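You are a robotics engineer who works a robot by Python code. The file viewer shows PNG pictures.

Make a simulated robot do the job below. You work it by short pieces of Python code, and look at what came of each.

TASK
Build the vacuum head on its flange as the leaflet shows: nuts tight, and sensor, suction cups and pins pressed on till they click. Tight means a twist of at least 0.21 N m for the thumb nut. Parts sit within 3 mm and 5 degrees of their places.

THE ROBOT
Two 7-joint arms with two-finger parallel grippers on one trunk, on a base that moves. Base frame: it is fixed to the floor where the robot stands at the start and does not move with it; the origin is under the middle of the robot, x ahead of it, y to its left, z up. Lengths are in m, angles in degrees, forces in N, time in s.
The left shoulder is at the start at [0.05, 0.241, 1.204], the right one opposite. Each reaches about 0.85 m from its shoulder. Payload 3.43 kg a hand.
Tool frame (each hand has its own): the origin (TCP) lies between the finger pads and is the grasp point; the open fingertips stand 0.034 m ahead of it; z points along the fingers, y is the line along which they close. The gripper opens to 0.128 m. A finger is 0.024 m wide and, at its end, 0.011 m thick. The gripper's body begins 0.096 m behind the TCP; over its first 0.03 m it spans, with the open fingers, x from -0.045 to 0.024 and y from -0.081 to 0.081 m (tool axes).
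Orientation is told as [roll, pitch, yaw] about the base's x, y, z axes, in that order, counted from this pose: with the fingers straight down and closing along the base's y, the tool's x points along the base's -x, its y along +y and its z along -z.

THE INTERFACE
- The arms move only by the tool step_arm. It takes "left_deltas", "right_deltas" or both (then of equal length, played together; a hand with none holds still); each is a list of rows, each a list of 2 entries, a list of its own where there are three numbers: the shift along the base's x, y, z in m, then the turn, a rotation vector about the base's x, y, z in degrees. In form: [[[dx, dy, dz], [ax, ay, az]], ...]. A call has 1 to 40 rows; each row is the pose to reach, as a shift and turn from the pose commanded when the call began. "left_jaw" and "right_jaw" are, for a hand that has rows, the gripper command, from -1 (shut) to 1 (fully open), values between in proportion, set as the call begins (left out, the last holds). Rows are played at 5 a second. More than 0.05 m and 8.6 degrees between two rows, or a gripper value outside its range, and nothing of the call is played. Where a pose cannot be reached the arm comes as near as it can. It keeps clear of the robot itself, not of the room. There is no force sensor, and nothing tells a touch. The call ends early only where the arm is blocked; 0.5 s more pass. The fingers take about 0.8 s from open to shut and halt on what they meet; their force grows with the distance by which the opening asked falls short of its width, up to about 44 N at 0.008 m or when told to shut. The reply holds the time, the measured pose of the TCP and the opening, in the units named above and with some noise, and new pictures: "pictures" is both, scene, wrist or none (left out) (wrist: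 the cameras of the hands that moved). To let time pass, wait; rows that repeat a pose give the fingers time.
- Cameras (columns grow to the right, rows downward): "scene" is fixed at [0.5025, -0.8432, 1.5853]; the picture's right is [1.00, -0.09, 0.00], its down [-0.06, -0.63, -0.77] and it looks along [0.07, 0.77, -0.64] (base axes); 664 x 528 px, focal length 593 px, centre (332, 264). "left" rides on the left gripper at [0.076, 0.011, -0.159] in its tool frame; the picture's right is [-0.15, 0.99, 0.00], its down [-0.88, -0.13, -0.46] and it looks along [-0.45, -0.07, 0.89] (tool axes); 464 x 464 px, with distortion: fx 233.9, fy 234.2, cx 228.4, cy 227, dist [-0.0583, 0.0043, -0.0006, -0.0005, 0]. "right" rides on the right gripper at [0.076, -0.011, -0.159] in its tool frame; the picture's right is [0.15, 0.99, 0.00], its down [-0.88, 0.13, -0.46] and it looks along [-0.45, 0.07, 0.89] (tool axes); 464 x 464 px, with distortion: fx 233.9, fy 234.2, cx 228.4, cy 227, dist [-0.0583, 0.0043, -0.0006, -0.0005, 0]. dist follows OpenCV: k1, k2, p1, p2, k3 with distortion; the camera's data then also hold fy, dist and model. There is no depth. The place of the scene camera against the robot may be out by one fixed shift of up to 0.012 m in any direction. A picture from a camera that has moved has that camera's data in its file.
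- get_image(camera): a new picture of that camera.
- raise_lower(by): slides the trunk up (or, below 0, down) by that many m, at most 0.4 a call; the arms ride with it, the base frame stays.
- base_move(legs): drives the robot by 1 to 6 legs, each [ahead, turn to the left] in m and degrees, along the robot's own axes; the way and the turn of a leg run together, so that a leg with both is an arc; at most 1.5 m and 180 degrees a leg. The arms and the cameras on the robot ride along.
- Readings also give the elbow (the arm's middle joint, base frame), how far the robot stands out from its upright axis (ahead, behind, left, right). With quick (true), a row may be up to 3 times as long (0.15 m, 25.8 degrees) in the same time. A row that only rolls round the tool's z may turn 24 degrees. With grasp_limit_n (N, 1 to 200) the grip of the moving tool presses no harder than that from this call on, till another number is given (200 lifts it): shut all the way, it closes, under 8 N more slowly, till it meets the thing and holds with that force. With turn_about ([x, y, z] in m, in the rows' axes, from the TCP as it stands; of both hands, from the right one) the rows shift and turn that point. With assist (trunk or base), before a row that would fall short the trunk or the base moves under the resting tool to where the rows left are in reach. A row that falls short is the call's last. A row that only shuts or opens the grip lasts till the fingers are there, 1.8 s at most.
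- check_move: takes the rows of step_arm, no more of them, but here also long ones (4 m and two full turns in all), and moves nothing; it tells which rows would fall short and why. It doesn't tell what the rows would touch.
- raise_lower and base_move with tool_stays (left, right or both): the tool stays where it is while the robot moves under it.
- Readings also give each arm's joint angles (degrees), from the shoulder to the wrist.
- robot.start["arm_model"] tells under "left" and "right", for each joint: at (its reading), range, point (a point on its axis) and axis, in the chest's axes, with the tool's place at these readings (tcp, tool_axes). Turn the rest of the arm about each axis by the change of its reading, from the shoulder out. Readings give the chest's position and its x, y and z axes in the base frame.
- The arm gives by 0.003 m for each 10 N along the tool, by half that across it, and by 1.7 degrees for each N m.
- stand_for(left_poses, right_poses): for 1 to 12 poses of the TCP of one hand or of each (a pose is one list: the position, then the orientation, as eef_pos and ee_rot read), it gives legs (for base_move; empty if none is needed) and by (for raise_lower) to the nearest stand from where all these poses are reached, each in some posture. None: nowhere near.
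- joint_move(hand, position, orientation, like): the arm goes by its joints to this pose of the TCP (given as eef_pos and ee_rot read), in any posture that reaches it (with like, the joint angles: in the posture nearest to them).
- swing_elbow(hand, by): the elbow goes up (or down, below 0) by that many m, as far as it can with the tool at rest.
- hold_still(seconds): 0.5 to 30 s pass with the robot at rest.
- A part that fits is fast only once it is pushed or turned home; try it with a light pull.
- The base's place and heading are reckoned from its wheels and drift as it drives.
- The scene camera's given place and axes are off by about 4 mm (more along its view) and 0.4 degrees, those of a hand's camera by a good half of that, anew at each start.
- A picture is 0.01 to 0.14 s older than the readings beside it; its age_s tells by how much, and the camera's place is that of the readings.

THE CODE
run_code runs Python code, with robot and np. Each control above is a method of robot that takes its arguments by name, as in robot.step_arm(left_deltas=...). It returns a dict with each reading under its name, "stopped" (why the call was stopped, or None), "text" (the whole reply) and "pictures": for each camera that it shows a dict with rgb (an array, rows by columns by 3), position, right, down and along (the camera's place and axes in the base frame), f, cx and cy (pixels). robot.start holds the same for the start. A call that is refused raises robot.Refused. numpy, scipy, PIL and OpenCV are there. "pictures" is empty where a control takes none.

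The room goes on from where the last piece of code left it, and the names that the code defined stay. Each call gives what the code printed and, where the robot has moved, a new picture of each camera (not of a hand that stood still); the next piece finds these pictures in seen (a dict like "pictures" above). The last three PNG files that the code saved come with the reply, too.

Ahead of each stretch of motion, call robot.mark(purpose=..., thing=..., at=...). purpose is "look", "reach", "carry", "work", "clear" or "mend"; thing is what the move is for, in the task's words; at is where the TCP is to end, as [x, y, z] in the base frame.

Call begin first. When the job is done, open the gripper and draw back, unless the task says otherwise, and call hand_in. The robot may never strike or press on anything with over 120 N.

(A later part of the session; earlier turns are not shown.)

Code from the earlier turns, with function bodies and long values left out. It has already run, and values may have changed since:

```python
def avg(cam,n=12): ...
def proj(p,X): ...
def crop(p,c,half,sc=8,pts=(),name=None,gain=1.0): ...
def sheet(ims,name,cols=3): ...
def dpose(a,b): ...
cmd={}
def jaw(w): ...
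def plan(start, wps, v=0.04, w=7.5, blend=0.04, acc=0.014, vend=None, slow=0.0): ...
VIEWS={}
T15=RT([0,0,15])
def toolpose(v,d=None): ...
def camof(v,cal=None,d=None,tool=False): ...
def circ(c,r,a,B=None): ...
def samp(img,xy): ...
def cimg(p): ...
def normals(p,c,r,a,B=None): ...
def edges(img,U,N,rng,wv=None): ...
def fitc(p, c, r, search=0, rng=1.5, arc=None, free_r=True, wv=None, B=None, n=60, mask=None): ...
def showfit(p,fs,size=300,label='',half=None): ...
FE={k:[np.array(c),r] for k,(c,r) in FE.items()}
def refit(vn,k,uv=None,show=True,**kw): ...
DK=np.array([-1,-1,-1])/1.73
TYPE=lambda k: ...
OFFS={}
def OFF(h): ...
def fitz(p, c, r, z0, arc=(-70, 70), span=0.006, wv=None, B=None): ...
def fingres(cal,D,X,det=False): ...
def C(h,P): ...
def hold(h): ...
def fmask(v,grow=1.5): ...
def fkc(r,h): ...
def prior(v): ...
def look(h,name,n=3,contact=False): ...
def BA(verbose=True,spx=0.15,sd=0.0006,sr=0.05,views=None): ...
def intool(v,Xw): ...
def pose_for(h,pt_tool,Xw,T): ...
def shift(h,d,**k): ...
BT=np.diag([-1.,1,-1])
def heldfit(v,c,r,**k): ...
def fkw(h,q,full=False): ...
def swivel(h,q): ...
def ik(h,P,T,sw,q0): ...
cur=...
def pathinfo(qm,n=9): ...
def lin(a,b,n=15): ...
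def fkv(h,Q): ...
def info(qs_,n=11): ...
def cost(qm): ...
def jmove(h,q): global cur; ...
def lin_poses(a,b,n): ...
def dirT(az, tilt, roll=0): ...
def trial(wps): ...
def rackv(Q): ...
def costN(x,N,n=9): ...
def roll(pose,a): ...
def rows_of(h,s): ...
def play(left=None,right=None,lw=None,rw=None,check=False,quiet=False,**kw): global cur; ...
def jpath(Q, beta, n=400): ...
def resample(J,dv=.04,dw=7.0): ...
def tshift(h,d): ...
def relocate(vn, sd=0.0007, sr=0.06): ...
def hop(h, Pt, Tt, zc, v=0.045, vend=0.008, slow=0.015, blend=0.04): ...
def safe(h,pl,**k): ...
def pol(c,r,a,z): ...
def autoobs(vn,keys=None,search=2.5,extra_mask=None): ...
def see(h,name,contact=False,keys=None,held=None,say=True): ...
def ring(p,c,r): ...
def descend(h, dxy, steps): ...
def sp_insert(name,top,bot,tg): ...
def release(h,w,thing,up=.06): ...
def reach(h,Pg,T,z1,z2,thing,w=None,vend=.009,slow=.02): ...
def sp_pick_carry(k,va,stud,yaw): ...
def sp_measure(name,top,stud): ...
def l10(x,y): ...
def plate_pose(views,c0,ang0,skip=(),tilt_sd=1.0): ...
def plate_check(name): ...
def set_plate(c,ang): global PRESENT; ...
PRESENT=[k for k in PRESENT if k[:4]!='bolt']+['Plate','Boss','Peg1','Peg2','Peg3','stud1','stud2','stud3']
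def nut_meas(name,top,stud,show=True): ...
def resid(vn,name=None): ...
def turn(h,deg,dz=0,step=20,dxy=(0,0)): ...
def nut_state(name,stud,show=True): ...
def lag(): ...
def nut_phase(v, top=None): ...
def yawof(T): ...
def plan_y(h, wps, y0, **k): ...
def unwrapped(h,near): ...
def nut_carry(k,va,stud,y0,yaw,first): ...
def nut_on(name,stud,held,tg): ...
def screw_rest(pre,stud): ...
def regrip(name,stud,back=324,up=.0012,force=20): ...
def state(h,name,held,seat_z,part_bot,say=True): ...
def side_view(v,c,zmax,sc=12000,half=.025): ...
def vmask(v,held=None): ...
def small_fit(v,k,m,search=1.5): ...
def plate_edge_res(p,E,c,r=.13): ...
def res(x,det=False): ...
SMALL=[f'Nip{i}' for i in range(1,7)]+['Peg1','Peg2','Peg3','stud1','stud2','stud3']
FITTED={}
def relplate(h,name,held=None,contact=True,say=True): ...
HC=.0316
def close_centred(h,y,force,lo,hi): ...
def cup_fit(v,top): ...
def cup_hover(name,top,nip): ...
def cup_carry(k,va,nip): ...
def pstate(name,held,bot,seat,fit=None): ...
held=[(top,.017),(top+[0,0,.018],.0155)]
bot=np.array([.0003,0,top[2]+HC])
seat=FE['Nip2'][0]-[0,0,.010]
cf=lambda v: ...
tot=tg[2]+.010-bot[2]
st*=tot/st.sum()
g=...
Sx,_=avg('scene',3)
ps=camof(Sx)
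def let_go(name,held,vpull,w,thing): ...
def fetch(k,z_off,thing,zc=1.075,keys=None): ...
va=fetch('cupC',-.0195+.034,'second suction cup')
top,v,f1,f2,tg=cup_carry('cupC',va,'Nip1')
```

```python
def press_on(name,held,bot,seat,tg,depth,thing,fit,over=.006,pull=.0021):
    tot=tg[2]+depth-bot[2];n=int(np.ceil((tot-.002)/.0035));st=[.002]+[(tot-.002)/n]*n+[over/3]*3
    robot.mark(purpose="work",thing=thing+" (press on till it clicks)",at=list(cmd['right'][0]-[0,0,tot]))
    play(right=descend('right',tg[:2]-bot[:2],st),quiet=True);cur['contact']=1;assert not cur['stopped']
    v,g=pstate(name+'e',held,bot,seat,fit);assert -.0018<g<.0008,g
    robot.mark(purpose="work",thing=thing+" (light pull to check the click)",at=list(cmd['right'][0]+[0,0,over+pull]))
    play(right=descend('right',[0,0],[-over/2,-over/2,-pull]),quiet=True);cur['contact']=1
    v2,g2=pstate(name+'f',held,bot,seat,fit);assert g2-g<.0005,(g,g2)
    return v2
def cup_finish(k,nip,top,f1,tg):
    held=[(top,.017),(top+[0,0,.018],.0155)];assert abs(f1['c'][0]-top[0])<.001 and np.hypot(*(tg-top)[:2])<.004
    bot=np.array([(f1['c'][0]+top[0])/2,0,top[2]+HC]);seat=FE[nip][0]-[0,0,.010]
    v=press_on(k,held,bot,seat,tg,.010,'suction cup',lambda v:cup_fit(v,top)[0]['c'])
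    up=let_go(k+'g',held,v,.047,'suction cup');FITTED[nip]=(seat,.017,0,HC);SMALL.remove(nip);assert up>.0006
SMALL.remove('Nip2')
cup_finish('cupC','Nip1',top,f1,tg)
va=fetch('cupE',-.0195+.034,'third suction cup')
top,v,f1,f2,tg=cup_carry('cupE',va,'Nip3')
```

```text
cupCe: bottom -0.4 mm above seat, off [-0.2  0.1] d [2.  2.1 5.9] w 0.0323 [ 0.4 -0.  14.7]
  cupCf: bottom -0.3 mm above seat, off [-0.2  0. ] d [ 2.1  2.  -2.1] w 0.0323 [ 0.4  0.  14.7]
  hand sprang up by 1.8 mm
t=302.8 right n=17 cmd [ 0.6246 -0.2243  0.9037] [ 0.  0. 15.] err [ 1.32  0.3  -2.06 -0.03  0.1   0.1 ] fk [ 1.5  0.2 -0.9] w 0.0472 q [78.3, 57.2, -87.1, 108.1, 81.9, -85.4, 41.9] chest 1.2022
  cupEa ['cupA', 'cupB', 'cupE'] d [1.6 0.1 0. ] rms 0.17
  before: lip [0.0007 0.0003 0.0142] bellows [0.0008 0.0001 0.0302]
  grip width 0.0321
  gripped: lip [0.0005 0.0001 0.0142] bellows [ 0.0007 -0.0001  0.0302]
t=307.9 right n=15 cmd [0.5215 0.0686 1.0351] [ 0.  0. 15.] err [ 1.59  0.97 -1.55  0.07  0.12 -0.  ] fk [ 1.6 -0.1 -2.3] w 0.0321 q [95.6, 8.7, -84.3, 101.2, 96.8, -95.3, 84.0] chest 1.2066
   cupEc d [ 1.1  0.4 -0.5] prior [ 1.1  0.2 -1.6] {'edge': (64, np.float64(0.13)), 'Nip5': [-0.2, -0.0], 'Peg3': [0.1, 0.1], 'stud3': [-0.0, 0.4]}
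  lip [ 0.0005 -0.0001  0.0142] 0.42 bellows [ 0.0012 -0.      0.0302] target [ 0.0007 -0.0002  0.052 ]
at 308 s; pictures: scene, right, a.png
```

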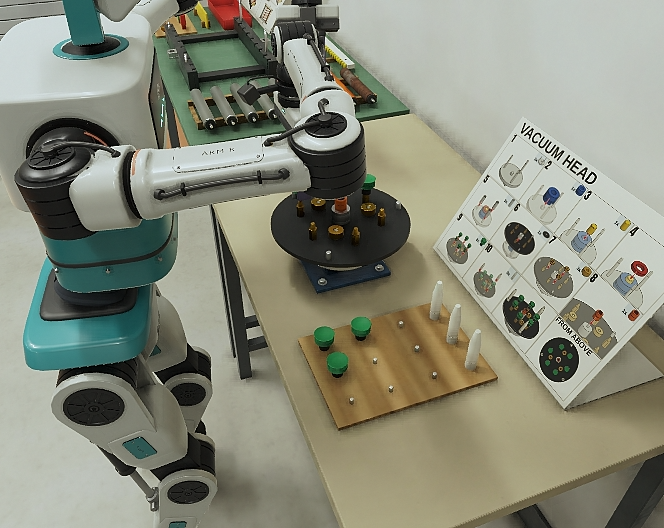

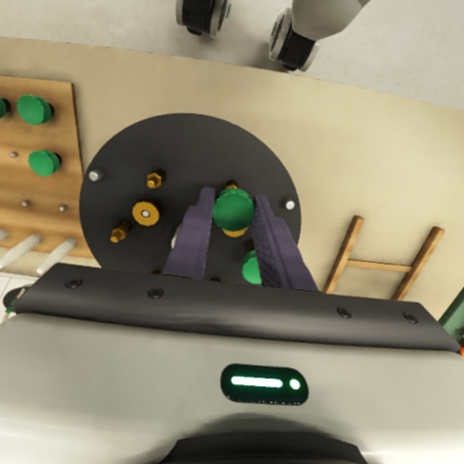

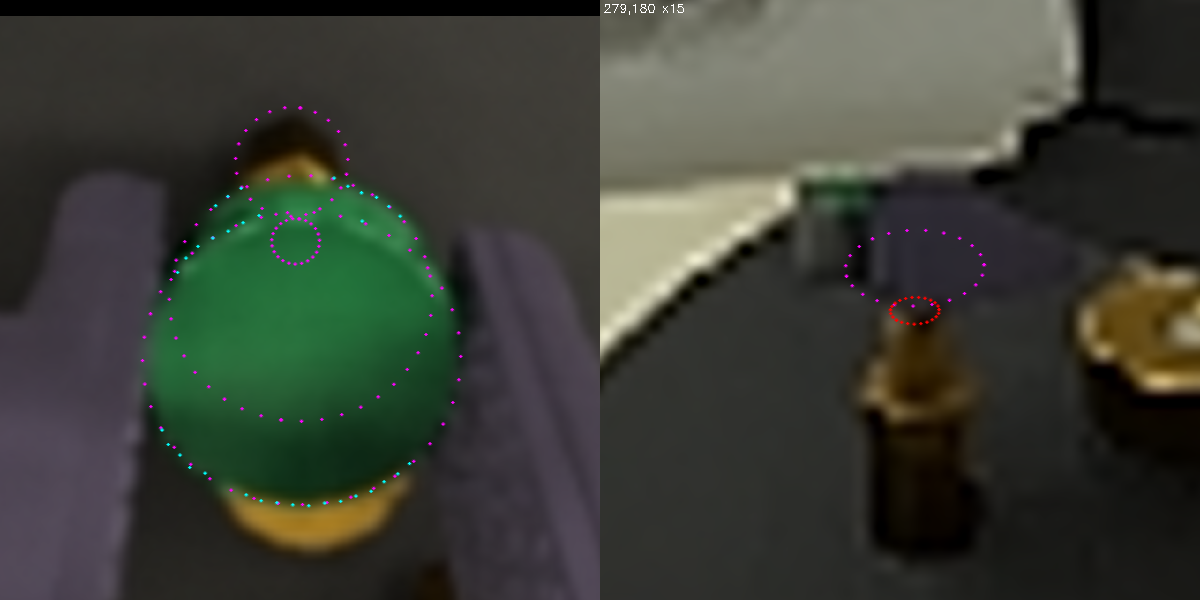

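```python
cup_finish('cupE','Nip3',top,f1,tg)
va=fetch('cupB',-.0195+.034,'fourth suction cup')
top,v,f1,f2,tg=cup_carry('cupB',va,'Nip6')
```

```text
cupEe: bottom -1.3 mm above seat, off [ 0.1 -0.3] d [1.1 0.1 4.2] w 0.0321 [ 0.5 -0.1 14.2]
  cupEf: bottom -1.1 mm above seat, off [ 0.1 -0.2] d [ 1.2  0.2 -3.7] w 0.0321 [ 0.5 -0.2 14.2]
  hand sprang up by 3.7 mm
t=315.1 right n=16 cmd [ 0.5619 -0.2419  0.9037] [ 0.  0. 15.] err [ 3.26  1.18 -1.26 -0.05  0.19  0.1 ] fk [ 2.   0.3 -2.3] w 0.0471 q [75.4, 66.5, -86.5, 122.1, 79.9, -84.9, 46.8] chest 1.203
  cupBa ['cupB'] d [ 2.8  0.9 -0.5] rms 0.03
  before: lip [ 0.002  -0.0002  0.0137] bellows [ 0.002  -0.0001  0.0297]
  grip width 0.0323
  gripped: lip [ 0.0018 -0.0002  0.0137] bellows [0.0017 0.     0.0297]
t=320.4 right n=14 cmd [0.6695 0.0278 1.0346] [ 0.  0. 15.] err [ 0.71  0.78 -0.06 -0.03  0.1   0.1 ] fk [ 1.4  0.3 -1. ] w 0.0323 q [94.0, 11.3, -83.5, 75.0, 92.0, -98.1, 54.9] chest 1.2032
   cupBc d [1.4 0.7 0.7] prior [1.1 0.3 0.2] {'edge': (78, np.float64(0.13)), 'Nip4': [0.0, -0.3], 'Nip5': [-0.4, 0.1], 'Peg2': [0.1, 0.4], 'Peg3': [0.1, 0.0], 'stud1': [0.3, 0.1], 'stud2': [-0.2, -0.9], 'stud3': [-0.2, 0.3]}
  lip [ 0.0017 -0.0001  0.0137] 0.32 bellows [0.002  0.0005 0.0297] target [ 0.0024 -0.0004  0.0526]
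at 320 s; pictures: scene, right, a.png
```

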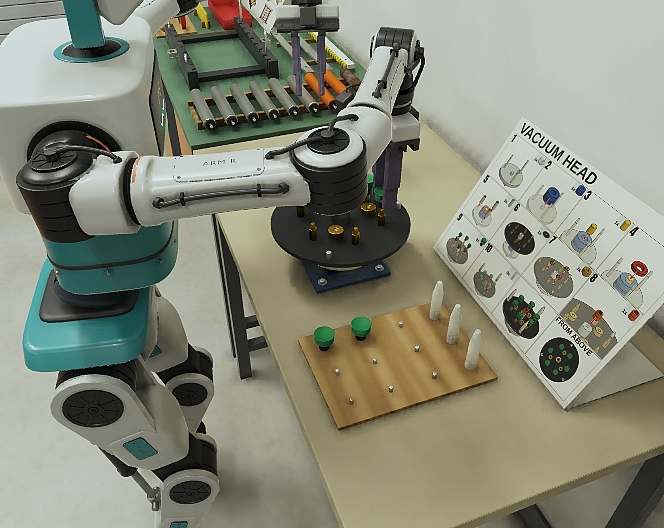

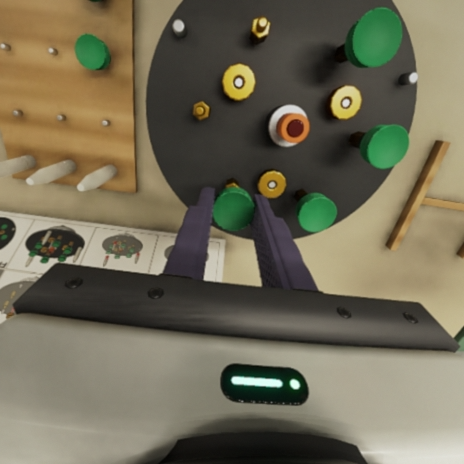

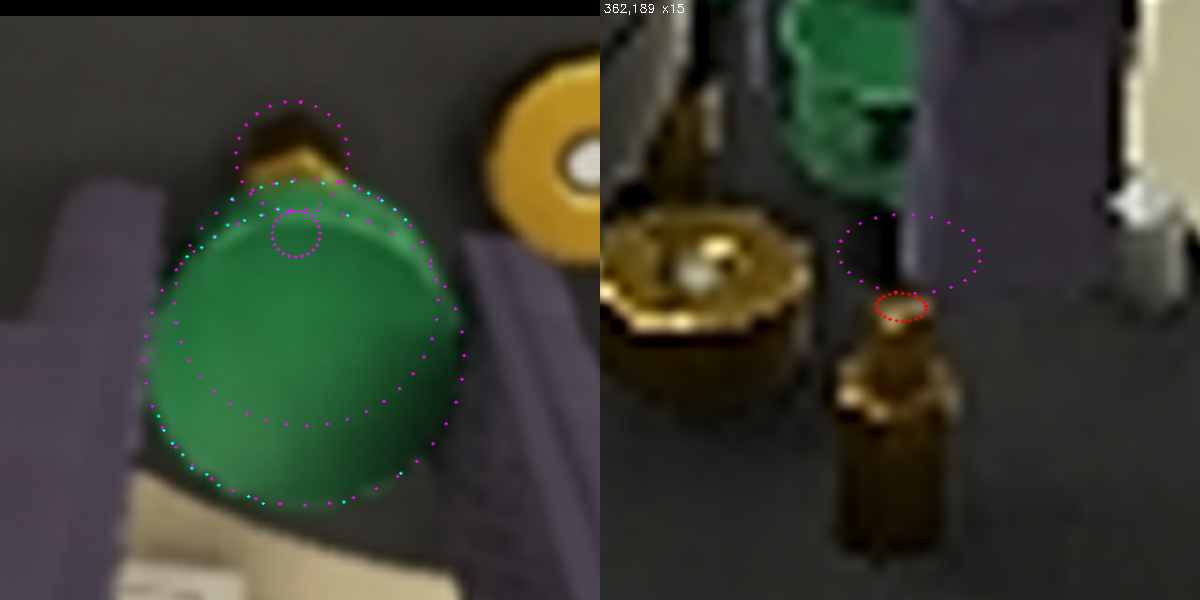

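```python
def press_on(name,held,bot,seat,tg,depth,thing,fit,over=.006,pull=.0018):
    free=VIEWS[name+'c']['d'][2]
    tot=tg[2]+depth-bot[2];n=int(np.ceil((tot-.002)/.0035));st=[.002]+[(tot-.002)/n]*n+[over/3]*3
    robot.mark(purpose="work",thing=thing+" (press on till it clicks)",at=list(cmd['right'][0]-[0,0,tot]))
    play(right=descend('right',tg[:2]-bot[:2],st),quiet=True);cur['contact']=1;assert not cur['stopped']
    v,g=pstate(name+'e',held,bot,seat,fit);assert -.0025<g<.0008,g
    give=v['d'][2]-free;print('  pressed with about %.0f N'%(give/.0003));assert give>.003
    robot.mark(purpose="work",thing=thing+" (light pull to check the click)",at=list(cmd['right'][0]+[0,0,give+pull]))
    play(right=descend('right',[0,0],[-give/2,-give/2,-pull]),quiet=True);cur['contact']=1
    v2,g2=pstate(name+'f',held,bot,seat,fit);assert g2-g<.0005,(g,g2)
    return v2
cup_finish('cupB','Nip6',top,f1,tg)
va=fetch('cupD',-.0195+.034,'fifth suction cup')
top,v,f1,f2,tg=cup_carry('cupD',va,'Nip4')
```

```text
cupBe: bottom -0.2 mm above seat, off [-0.3  0.1] d [1.1 0.8 6.5] w 0.0323 [ 1.7 -0.  13.7]
  pressed with about 19 N
  cupBf: bottom -0.2 mm above seat, off [-0.4  0.1] d [ 1.1  0.8 -1.1] w 0.0323 [ 1.7  0.  13.7]
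  hand sprang up by 1.7 mm
t=327.1 right n=14 cmd [ 0.6083 -0.1665  0.9037] [ 0.  0. 15.] err [ 1.68  0.68 -0.66 -0.03  0.1   0.1 ] fk [1.7 0.7 0.1] w 0.0474 q [78.9, 49.5, -88.7, 110.5, 80.8, -85.9, 52.1] chest 1.2058
  cupDa ['cupA', 'cupD'] d [1.4 0.6 0.3] rms 0.08
  before: lip [ 0.0005 -0.0003  0.0145] bellows [ 0.0006 -0.0002  0.0305]
  grip width 0.0321
  gripped: lip [0.0001 0.0001 0.0145] bellows [0.0001 0.0001 0.0305]
t=331.8 right n=12 cmd [ 0.5402 -0.0052  1.0354] [ 0.  0. 15.] err [ 1.45  1.43  0.86 -0.03  0.1   0.1 ] fk [ 1.9  1.5 -0.9] w 0.032 q [94.7, 22.2, -82.4, 109.6, 97.4, -97.3, 79.0] chest 1.203
   cupDc d [1.2 1.2 0.4] prior [1.2 1.2 0.5] {'edge': (87, np.float64(0.15)), 'Peg2': [-0.2, 0.1], 'Peg3': [0.1, -0.4]}
  lip [ 0.0001 -0.      0.0145] 0.43 bellows [ 0.0005 -0.      0.0305] target [ 0.0009 -0.0009  0.0533]
at 332 s; pictures: scene, right, a.png
```

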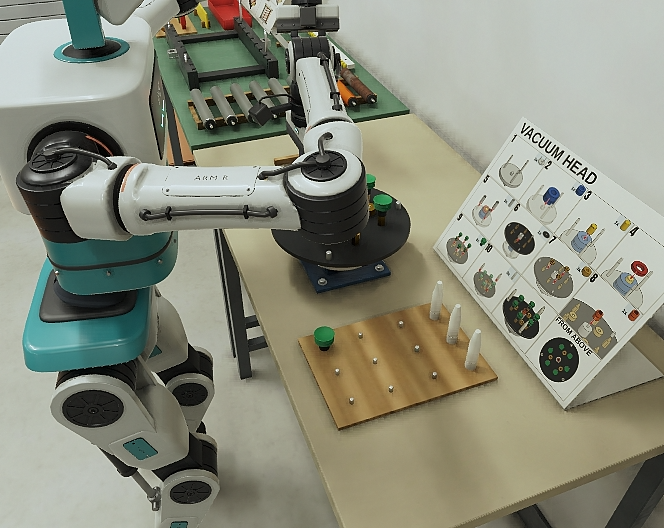

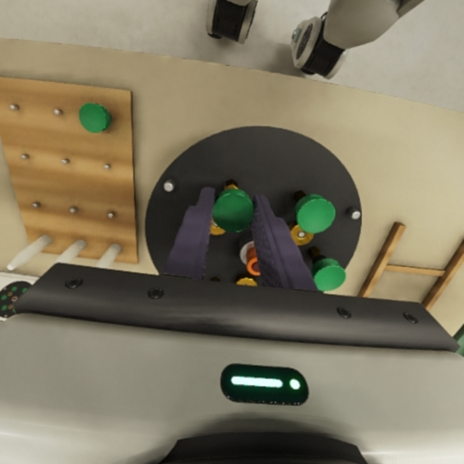

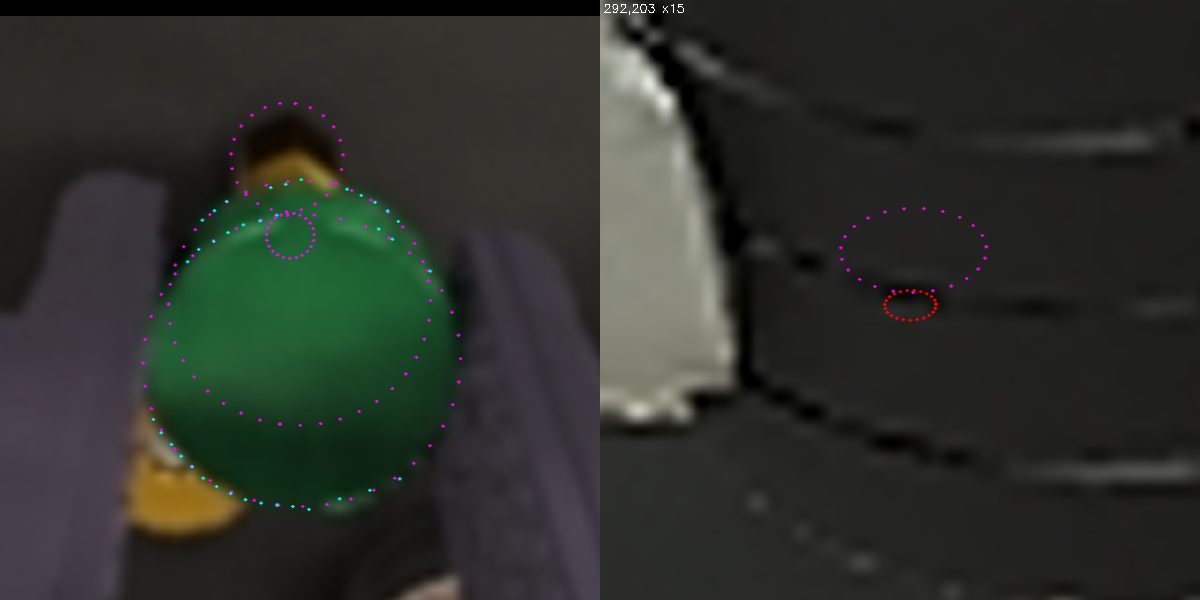

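```python
cup_finish('cupD','Nip4',top,f1,tg)
va=fetch('cupA',-.0195+.034,'sixth suction cup')
top,v,f1,f2,tg=cup_carry('cupA',va,'Nip5')
```

```text
cupDe: bottom -1.4 mm above seat, off [0.1 0. ] d [1.3 1.1 5.1] w 0.032 [-0.  -0.  14.5]
  pressed with about 15 N
  cupDf: bottom -1.3 mm above seat, off [0.2 0. ] d [ 1.4  1.1 -1.3] w 0.032 [ 0.  -0.  14.5]
  hand sprang up by 1.7 mm
t=338.6 right n=14 cmd [ 0.5458 -0.184   0.9037] [ 0.  0. 15.] err [ 1.58  0.01 -0.06  0.1   0.03  0.1 ] fk [ 1.4  0.  -0.8] w 0.047 q [77.4, 57.7, -89.0, 125.2, 79.1, -86.0, 58.5] chest 1.203
  cupAa ['cupA'] d [ 1.5 -0.2  0.1] rms 0.02
  before: lip [0.0004 0.0005 0.0143] bellows [0.0004 0.0006 0.0303]
  grip width 0.0325
  gripped: lip [0.0005 0.     0.0143] bellows [ 0.0007 -0.0003  0.0303]
t=343.0 right n=12 cmd [ 0.6135 -0.0258  1.0352] [ 0.  0. 15.] err [ 1.02  0.64 -1.43  0.12 -0.07  0.2 ] fk [ 2.1  1.5 -1.7] w 0.0325 q [93.1, 24.2, -82.2, 97.2, 94.1, -98.6, 64.3] chest 1.2047
   cupAc d [ 1.2  1.5 -0.6] prior [ 1.2  1.2 -1.4] {'edge': (67, np.float64(0.1)), 'Peg3': [0.2, -0.1], 'stud2': [-0.1, -0.1], 'stud3': [-0.2, 0.5]}
  lip [0.0007 0.0003 0.0143] 0.52 bellows [0.0008 0.0001 0.0303] target [ 0.0009 -0.0013  0.0521]
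at 343 s; pictures: scene, right, a.png
```

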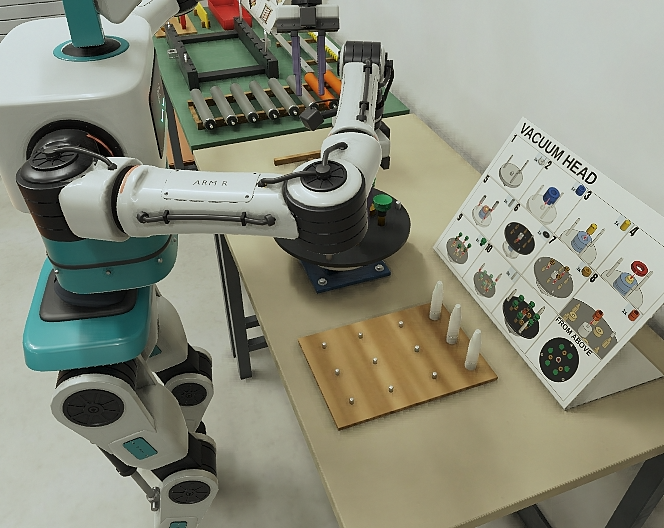

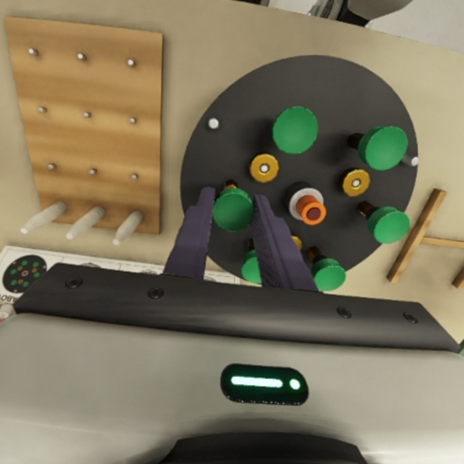

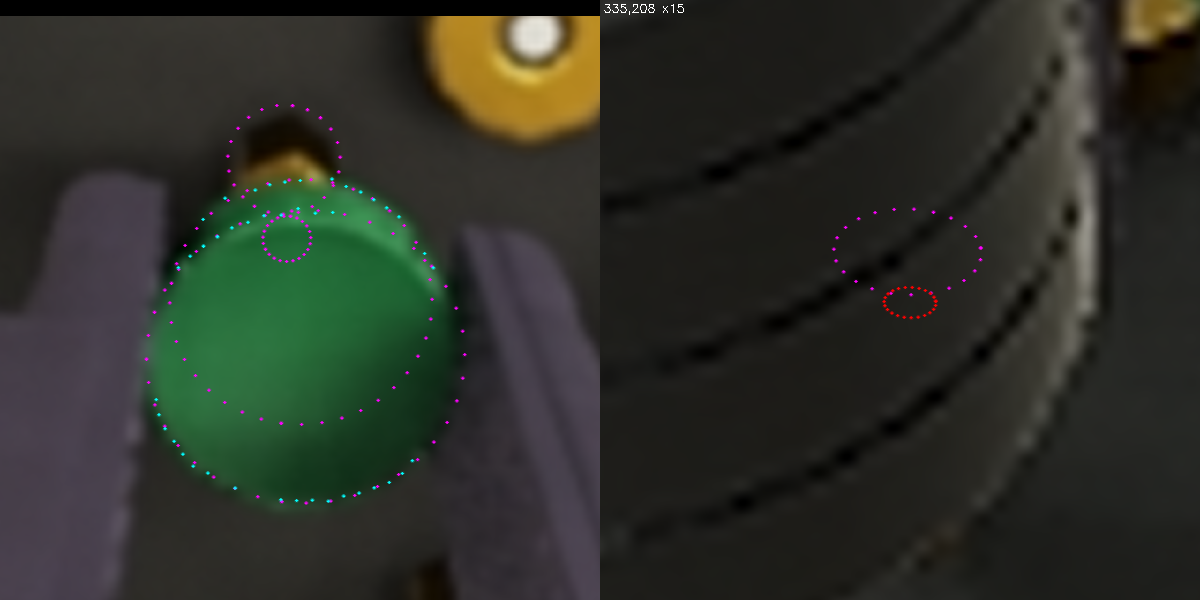

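```python
import inspect
print(cmd['right'], tg, top)
cup_finish('cupA','Nip5',top,f1,tg)
```

```text
(array([ 0.6135, -0.0258,  1.0352]), array([[-0.9659, -0.2588,  0.    ],
       [-0.2588,  0.9659,  0.    ],
       [-0.    ,  0.    , -1.    ]])) [ 0.0009 -0.0013  0.0521] [0.0004 0.     0.0143]
  cupAe: bottom -0.0 mm above seat, off [-0.1  0.3] d [1.  1.5 5.4] w 0.0325 [ 0.6  0.2 14.3]
  pressed with about 20 N
  cupAf: bottom 0.0 mm above seat, off [-0.1  0.3] d [ 1.1  1.6 -2.3] w 0.0325 [ 0.6  0.2 14.3]
  hand sprang up by 2.6 mm
at 347 s; pictures: scene, right
```

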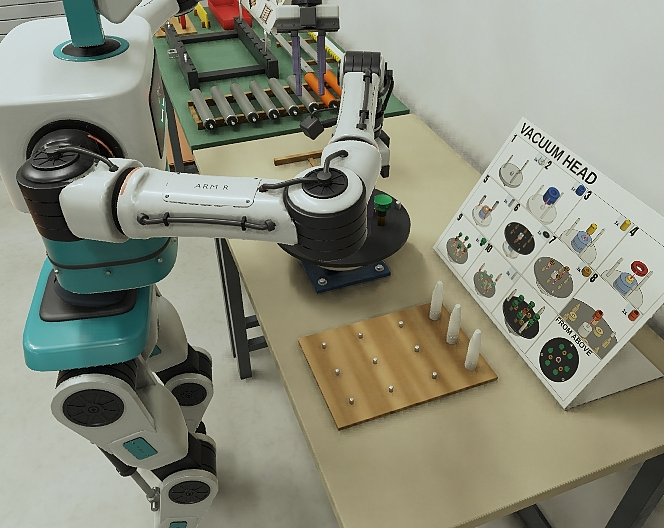

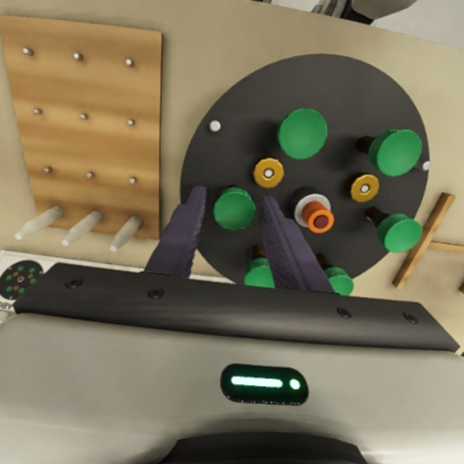

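```python
HP=.079
def pin_fetch(k,zc=1.075,w=None):
    Pg=np.r_[FE[k][0][:2],.922];Pc=C('right',Pg);P0,T0=cmd['right']
    robot.mark(purpose="reach",thing="pin",at=[float(x) for x in Pg])
    mid=np.r_[P0[:2]+(Pc[:2]-P0[:2])*.7,zc]
    kw={} if w is None else {'rw':w}
    safe('right',plan(cmd['right'],[(np.r_[P0[:2],zc],T0),(mid,T15),(np.r_[Pc[:2],Pc[2]+.075],T15),(Pc,T15)],v=.045,vend=.011,slow=.025,blend=.035),**kw)
    return look('right',k+'a')
va=pin_fetch('pin1')
pt=camof(va,tool=True);top=intool(va,FE['pin1'][0]);print(top)
sheet([showfit(pt,[ring(pt,top,.004),ring(pt,top+[0,0,.022],.009),ring(pt,top+[0,0,HP],.009)],800,half=60)],'a.png')
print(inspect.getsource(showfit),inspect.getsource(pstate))
```

```text
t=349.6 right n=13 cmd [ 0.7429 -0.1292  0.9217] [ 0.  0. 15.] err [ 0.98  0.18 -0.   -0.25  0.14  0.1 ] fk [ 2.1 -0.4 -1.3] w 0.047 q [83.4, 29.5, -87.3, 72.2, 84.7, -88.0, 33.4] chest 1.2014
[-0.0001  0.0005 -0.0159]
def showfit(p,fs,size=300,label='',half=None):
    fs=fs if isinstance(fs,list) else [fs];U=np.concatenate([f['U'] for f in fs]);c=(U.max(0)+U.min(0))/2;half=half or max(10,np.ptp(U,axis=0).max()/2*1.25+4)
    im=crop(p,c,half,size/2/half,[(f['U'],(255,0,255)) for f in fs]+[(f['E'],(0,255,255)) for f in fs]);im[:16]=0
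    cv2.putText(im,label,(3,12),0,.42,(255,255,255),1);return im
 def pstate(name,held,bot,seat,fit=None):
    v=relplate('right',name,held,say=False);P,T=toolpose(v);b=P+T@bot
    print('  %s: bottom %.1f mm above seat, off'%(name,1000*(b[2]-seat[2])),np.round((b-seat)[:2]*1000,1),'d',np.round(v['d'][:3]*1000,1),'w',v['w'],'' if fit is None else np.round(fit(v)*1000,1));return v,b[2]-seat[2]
at 350 s; pictures: scene, right, a.png
```

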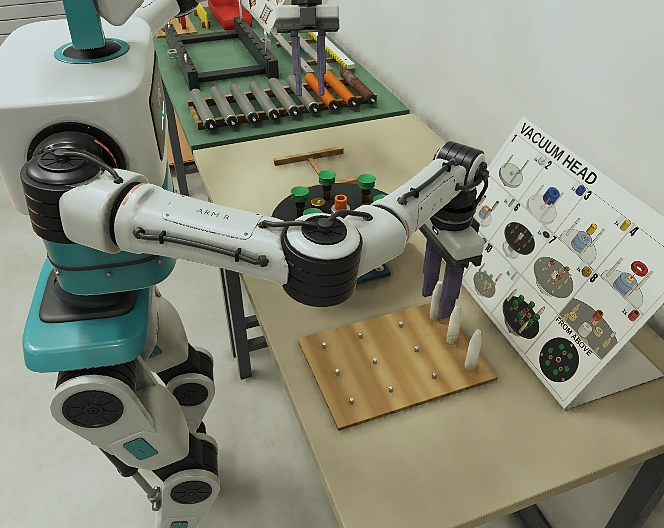

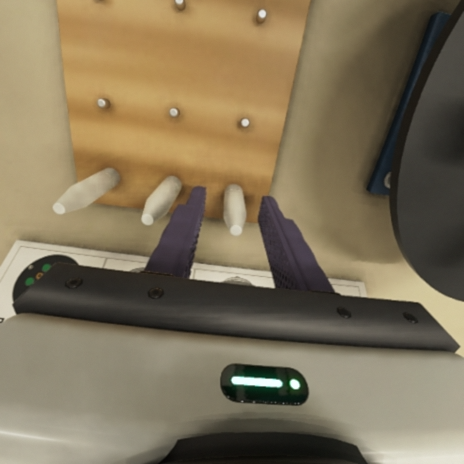

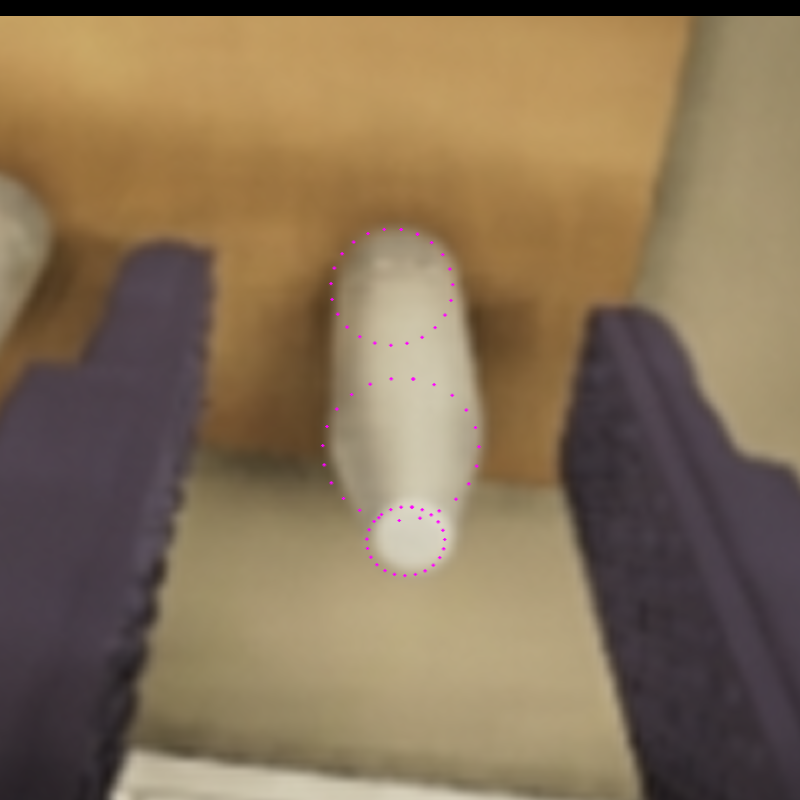

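```python
def pin_fit(v,top):
    pt=camof(v,tool=True);m=fmask(v,1)
    f1=fitc(pt,top,.0043,B=BT,search=2,wv=DK,free_r=True,rng=1.2,mask=m)
    f2=fitc(pt,f1['c']+[0,0,HP],.009,B=BT,arc=(-70,70),free_r=False,rng=2,mask=m)
    return f1,f2
f1,f2=pin_fit(va,top);print(f1['c'],f1['r'],f1['ok'],f2['c'],f2['ok'])
top=f1['c'].copy()
assert np.hypot(*top[:2])<.003
im1=showfit(pt,[f1,f2],600,half=40)
robot.mark(purpose="reach",thing="pin",at=list(cmd['right'][0]))
close_centred('right',top[1],30,.013,.021)
top=top*[1,0,1]
vb=look('right','pin1b',contact=True);f1,f2=pin_fit(vb,top);print(f1['c'],f1['r'],f1['ok'],f2['c'],f2['ok'])
sheet([im1,showfit(camof(vb,tool=True),[f1,f2],600,half=40)],'a.png')
```

```text
[ 0.0008  0.0012 -0.0159] 0.004084107787025711 1.0 [-0.      0.0015  0.0631] 0.9130434782608695
  grip width 0.0204
[ 0.0003  0.0012 -0.0159] 0.005038691465904391 0.26666666666666666 [0.0003 0.0001 0.0631] 0.6956521739130435
at 351 s; pictures: scene, right, a.png
```

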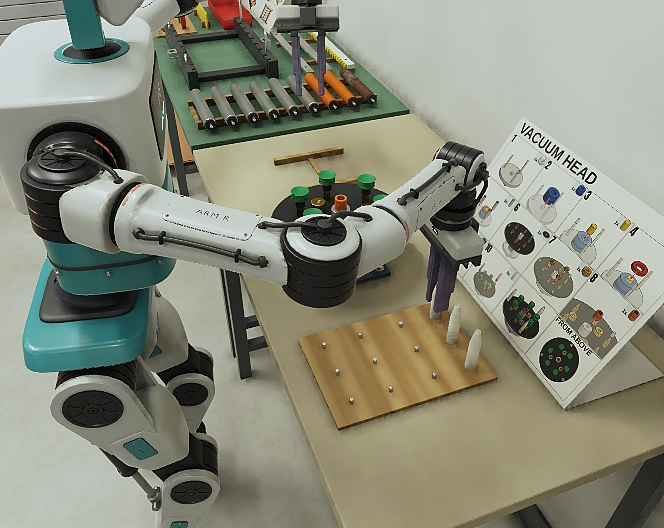

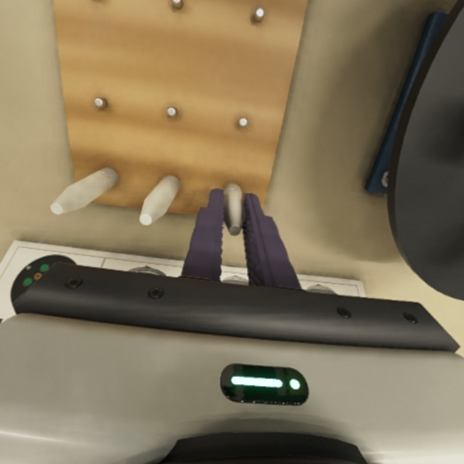

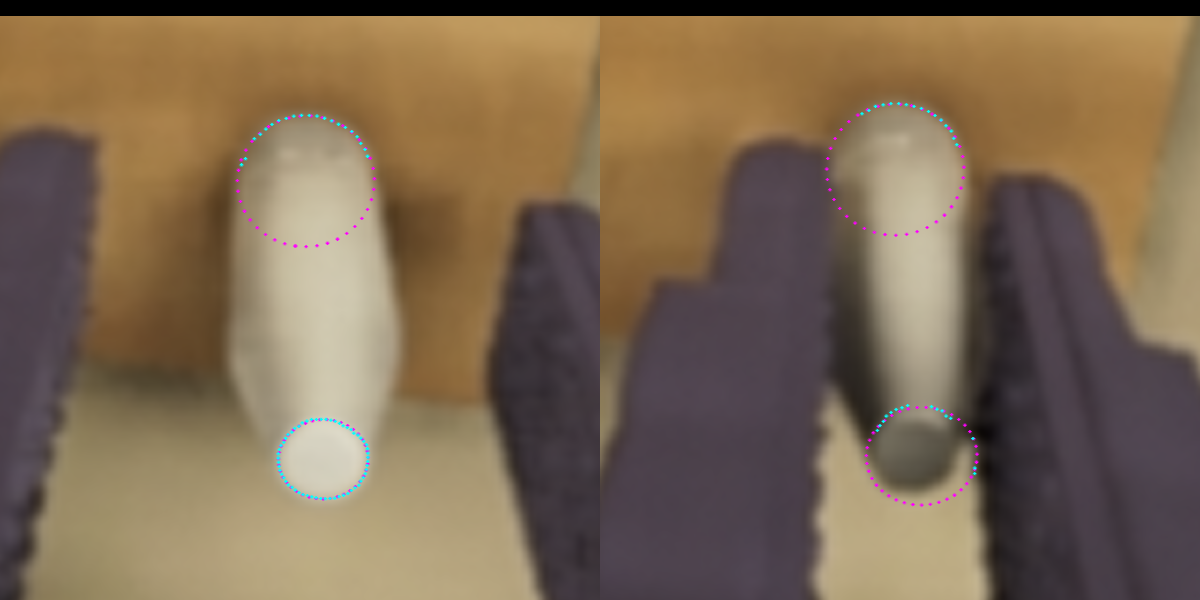

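```python
print(vb['w'])
vb=look('right','pin1b',contact=True);print(vb['w'])
r=robot.get_image(camera='right');print({k:v for k,v in r.items() if k not in('pictures',)})
pt=camof(vb,tool=True)
f1=fitc(pt,top,.0041,B=BT,search=1,free_r=False,rng=1.2);f2=fitc(pt,f1['c']+[0,0,HP],.009,B=BT,arc=(-60,60),free_r=False,rng=2,mask=fmask(vb,1));print(f1['c'],f1['ok'],f2['c'],f2['ok'])
sheet([showfit(pt,[f1,f2],800,half=40)],'a.png')
```

```text
0.0204
0.0204
{'stopped': None, 'text': 'taken', 'taken': ''}
[ 0.0004  0.0002 -0.0159] 0.6166666666666667 [0.0004 0.0001 0.0631] 0.75
at 351 s; pictures: a.png
```

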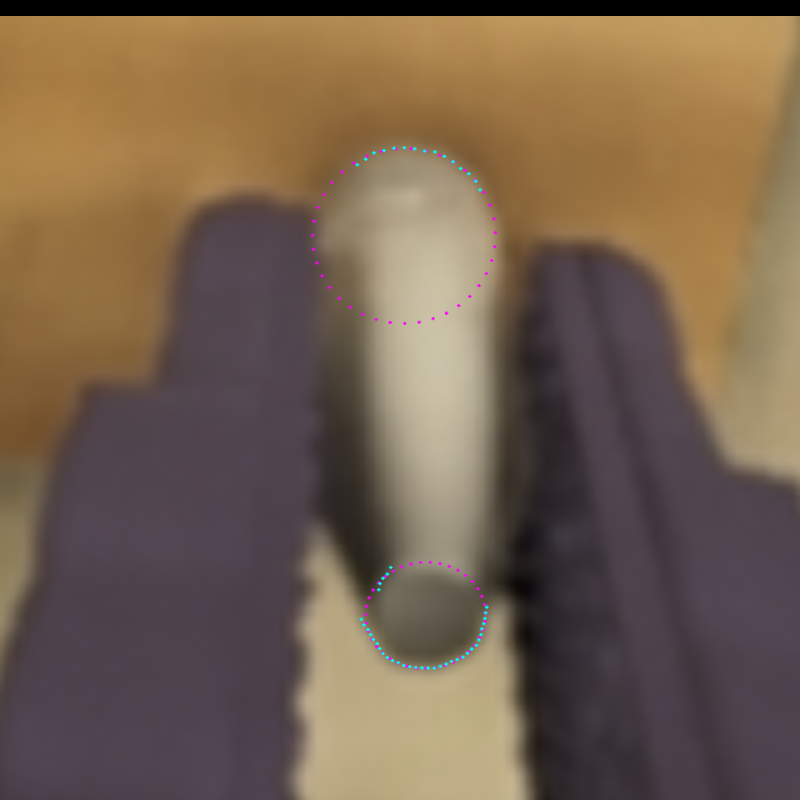

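```python
def fing_overlay(v,ws):
    pt=camof(v,tool=True);o=[]
    for w,col in ws:
        for s in(-1,1):
            X=np.array([[.010,s*w/2,z] for z in np.linspace(-.03,.034,30)]+[[.010,s*(w/2+t),.034] for t in np.linspace(0,.011,8)])
            o.append((proj(pt,X),col))
    return crop(pt,proj(pt,np.array([0,0,.02])),55,6.5,o)
sheet([fing_overlay(va,[(.047,(255,0,255))]),fing_overlay(vb,[(.0204,(255,0,255)),(.0167,(0,255,0))])],'a.png')
print(robot.check_move(right_deltas=[[[0,0,0.01],[0,0,0]]])['text'])
```

```text
every row is in reach
at 351 s; pictures: scene, a.png
```

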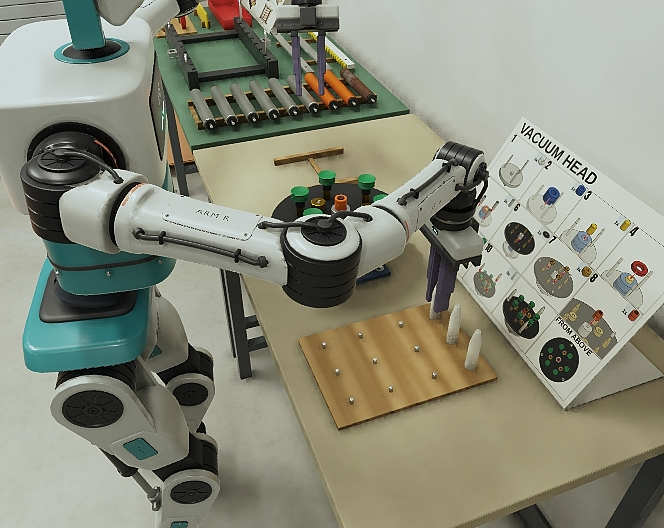

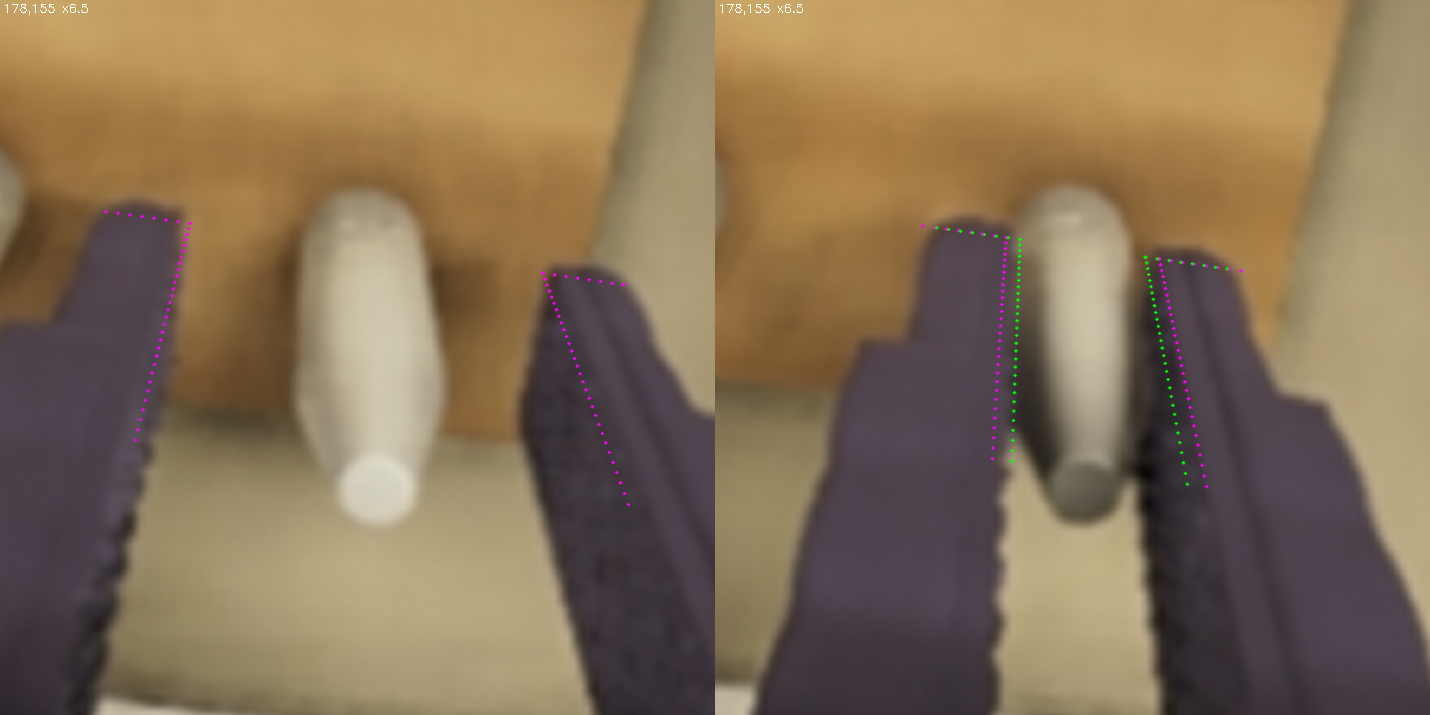

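```python
def pin_fit2(v,top):
    pt=camof(v,tool=True)
    f1=fitc(pt,top,.0041,B=BT,search=1,free_r=False,rng=1.2,arc=(80,280));f2=fitc(pt,top+[0,0,HP],.009,B=BT,arc=(-60,60),free_r=False,rng=2,mask=fmask(v,1));return f1,f2
def pin_hover(name,top,peg):
    held=[(top,.005),(top+[0,0,.022],.009),(top+[0,0,HP],.009)];v=relplate('right',name,held);f1,f2=pin_fit2(v,top);tg=intool(v,FE[peg][0]);pt=camof(v,tool=True)
    print('  w',v['w'],'tip',f1['c'],round(f1['ok'],2),'foot',f2['c'],round(f2['ok'],2),'target',tg)
    Sx,_=avg('scene',3);Sx['hand']='scene';ps=camof(Sx);P,T=toolpose(v)
    sheet([showfit(pt,[f1,f2,ring(pt,tg,.0043),ring(pt,tg+[0,0,.0135],.0043)],600,half=40),crop(Sx,proj(ps,FE[peg][0]),20,15,[(ring(ps,P+T@f2['c'],.009)['U'],(255,0,255)),(ring(ps,FE[peg][0],.0043)['U'],(255,0,0))])],'a.png')
    return v,f1,f2,tg
def pin_carry(k,top,peg,zc=1.09):
    Ph=pose_for('right',top+[0,0,HP],FE[peg][0]+[0,0,.008],T15)[0];P0,T0=cmd['right']
    robot.mark(purpose="carry",thing="pin",at=list(Ph-[0,0,.0215]))
    d=Ph[:2]-P0[:2];mid=np.r_[P0[:2]+d/np.linalg.norm(d)*.05,zc]
    safe('right',plan(cmd['right'],[(np.r_[P0[:2],.99],T0),(mid,T15),(np.r_[Ph[:2],zc+.005],T15),(Ph,T15)],v=.045,vend=.01,slow=.005,blend=.03))
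    return pin_hover(k+'c',top,peg)
top=np.array([.0004,0,-.0159])
v,f1,f2,tg=pin_carry('pin1',top,'Peg2')
```

```text
t=354.9 right n=16 cmd [0.5126 0.1319 1.0339] [ 0.  0. 15.] err [ 0.07  0.42 -0.4   0.1   0.03  0.1 ] fk [ 1.8  1.1 -0.9] w 0.0164 q [98.4, -3.0, -86.7, 89.6, 98.4, -92.8, 83.8] chest 1.2048
   pin1c d [1.2 0.6 0.5] prior [0.6 0.4 0.4] {'edge': (65, np.float64(0.23)), 'Peg3': [0.2, -0.3], 'stud2': [-0.0, -0.1], 'stud3': [-0.1, 0.4]}
  w 0.0164 tip [ 0.0006 -0.     -0.0159] 0.97 foot [0.0007 0.     0.0631] 0.95 target [ 0.0007 -0.0005  0.0713]
at 355 s; pictures: scene, right, a.png
```

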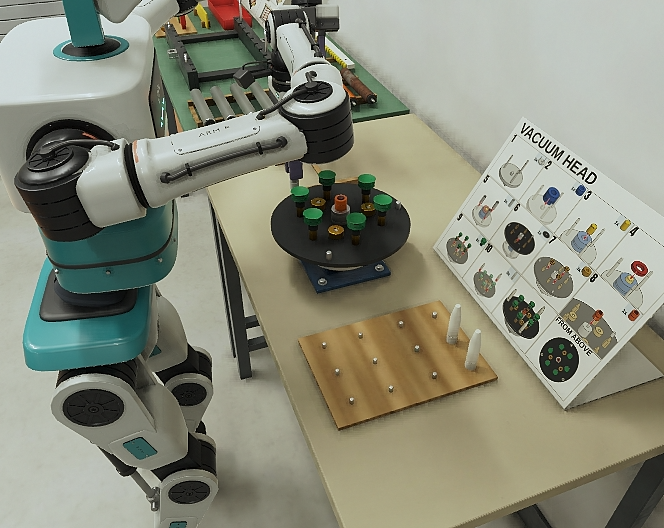

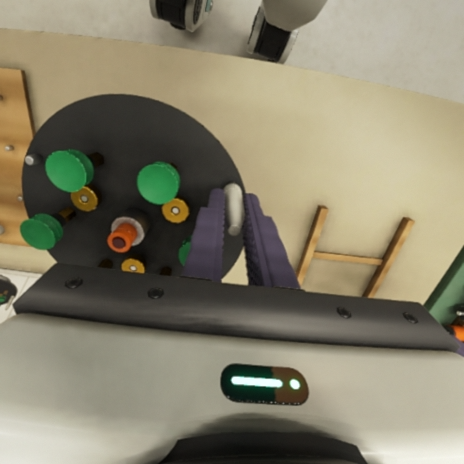

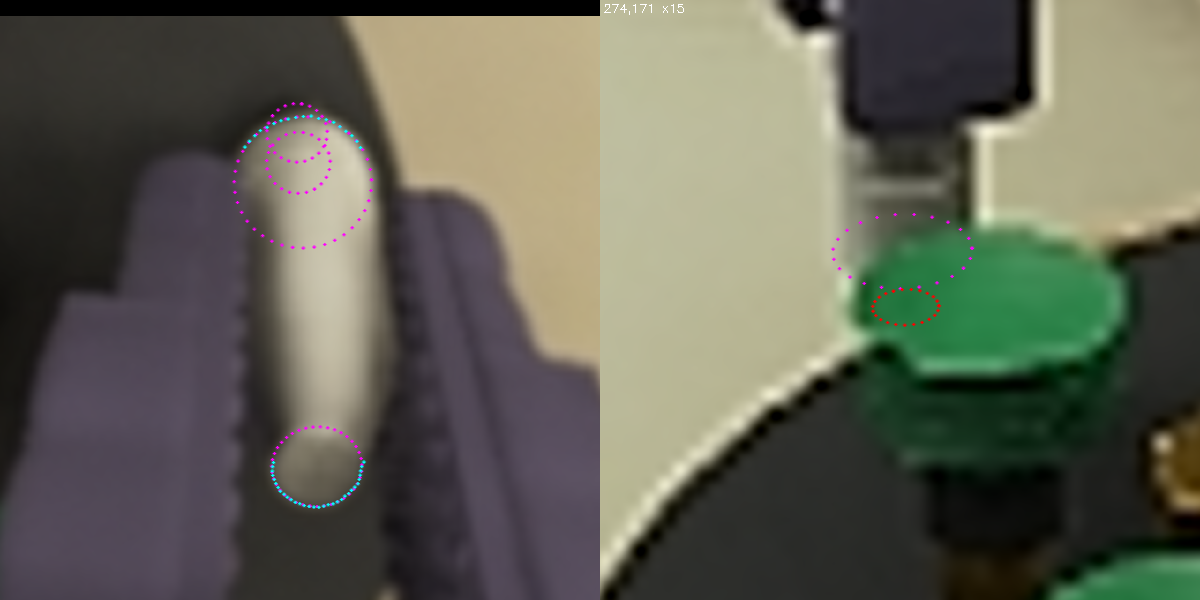

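```python
def pin_press(k,peg,top,f1,f2,tg):
    held=[(top,.005),(top+[0,0,.022],.009),(top+[0,0,HP],.009)];assert abs(f1['c'][0]-top[0])<.001 and np.hypot(*(tg-top)[:2])<.004 and abs(f2['c'][0]-f1['c'][0])<.0012
    bot=np.array([(f1['c'][0]+f2['c'][0])/2,0,top[2]+HP]);seat=FE[peg][0]-[0,0,.0135]
    return held,seat,press_on(k,held,bot,seat,tg,.0135,'pin',lambda v:np.r_[pin_fit2(v,top)[0]['c'][:2],pin_fit2(v,top)[1]['c'][:2]])
SMALL.remove('Peg2')
held,seat,vp=pin_press('pin1','Peg2',top,f1,f2,tg)
```

```text
pin1e: bottom -0.9 mm above seat, off [-0.6 -1. ] d [ 0.7 -0.4  5.6] w 0.0164 [ 0.6 -0.1  0.5  0.2]
  pressed with about 17 N
  pin1f: bottom 0.5 mm above seat, off [-0.4 -1.3] d [ 0.8 -0.5  0.2] w 0.0164 [ 0.6 -0.1  0.5  0.2]
Traceback (most recent call last):
  File "code110", line 6, in <module>
    held,seat,vp=pin_press('pin1','Peg2',top,f1,f2,tg)
                 ~~~~~~~~~^^^^^^^^^^^^^^^^^^^^^^^^^^^^
  File "code110", line 4, in pin_press
    return held,seat,press_on(k,held,bot,seat,tg,.0135,'pin',lambda v:np.r_[pin_fit2(v,top)[0]['c'][:2],pin_fit2(v,top)[1]['c'][:2]])
                     ~~~~~~~~^^^^^^^^^^^^^^^^^^^^^^^^^^^^^^^^^^^^^^^^^^^^^^^^^^^^^^^^^^^^^^^^^^^^^^^^^^^^^^^^^^^^^^^^^^^^^^^^^^^^^^^^
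  File "code100", line 11, in press_on
    v2,g2=pstate(name+'f',held,bot,seat,fit);assert g2-g<.0005,(g,g2)
                                                    ^^^^^^^^^^
AssertionError: (np.float64(-0.0009435633517977937), np.float64(0.0005068912426314798))
at 358 s; pictures: scene, right
```

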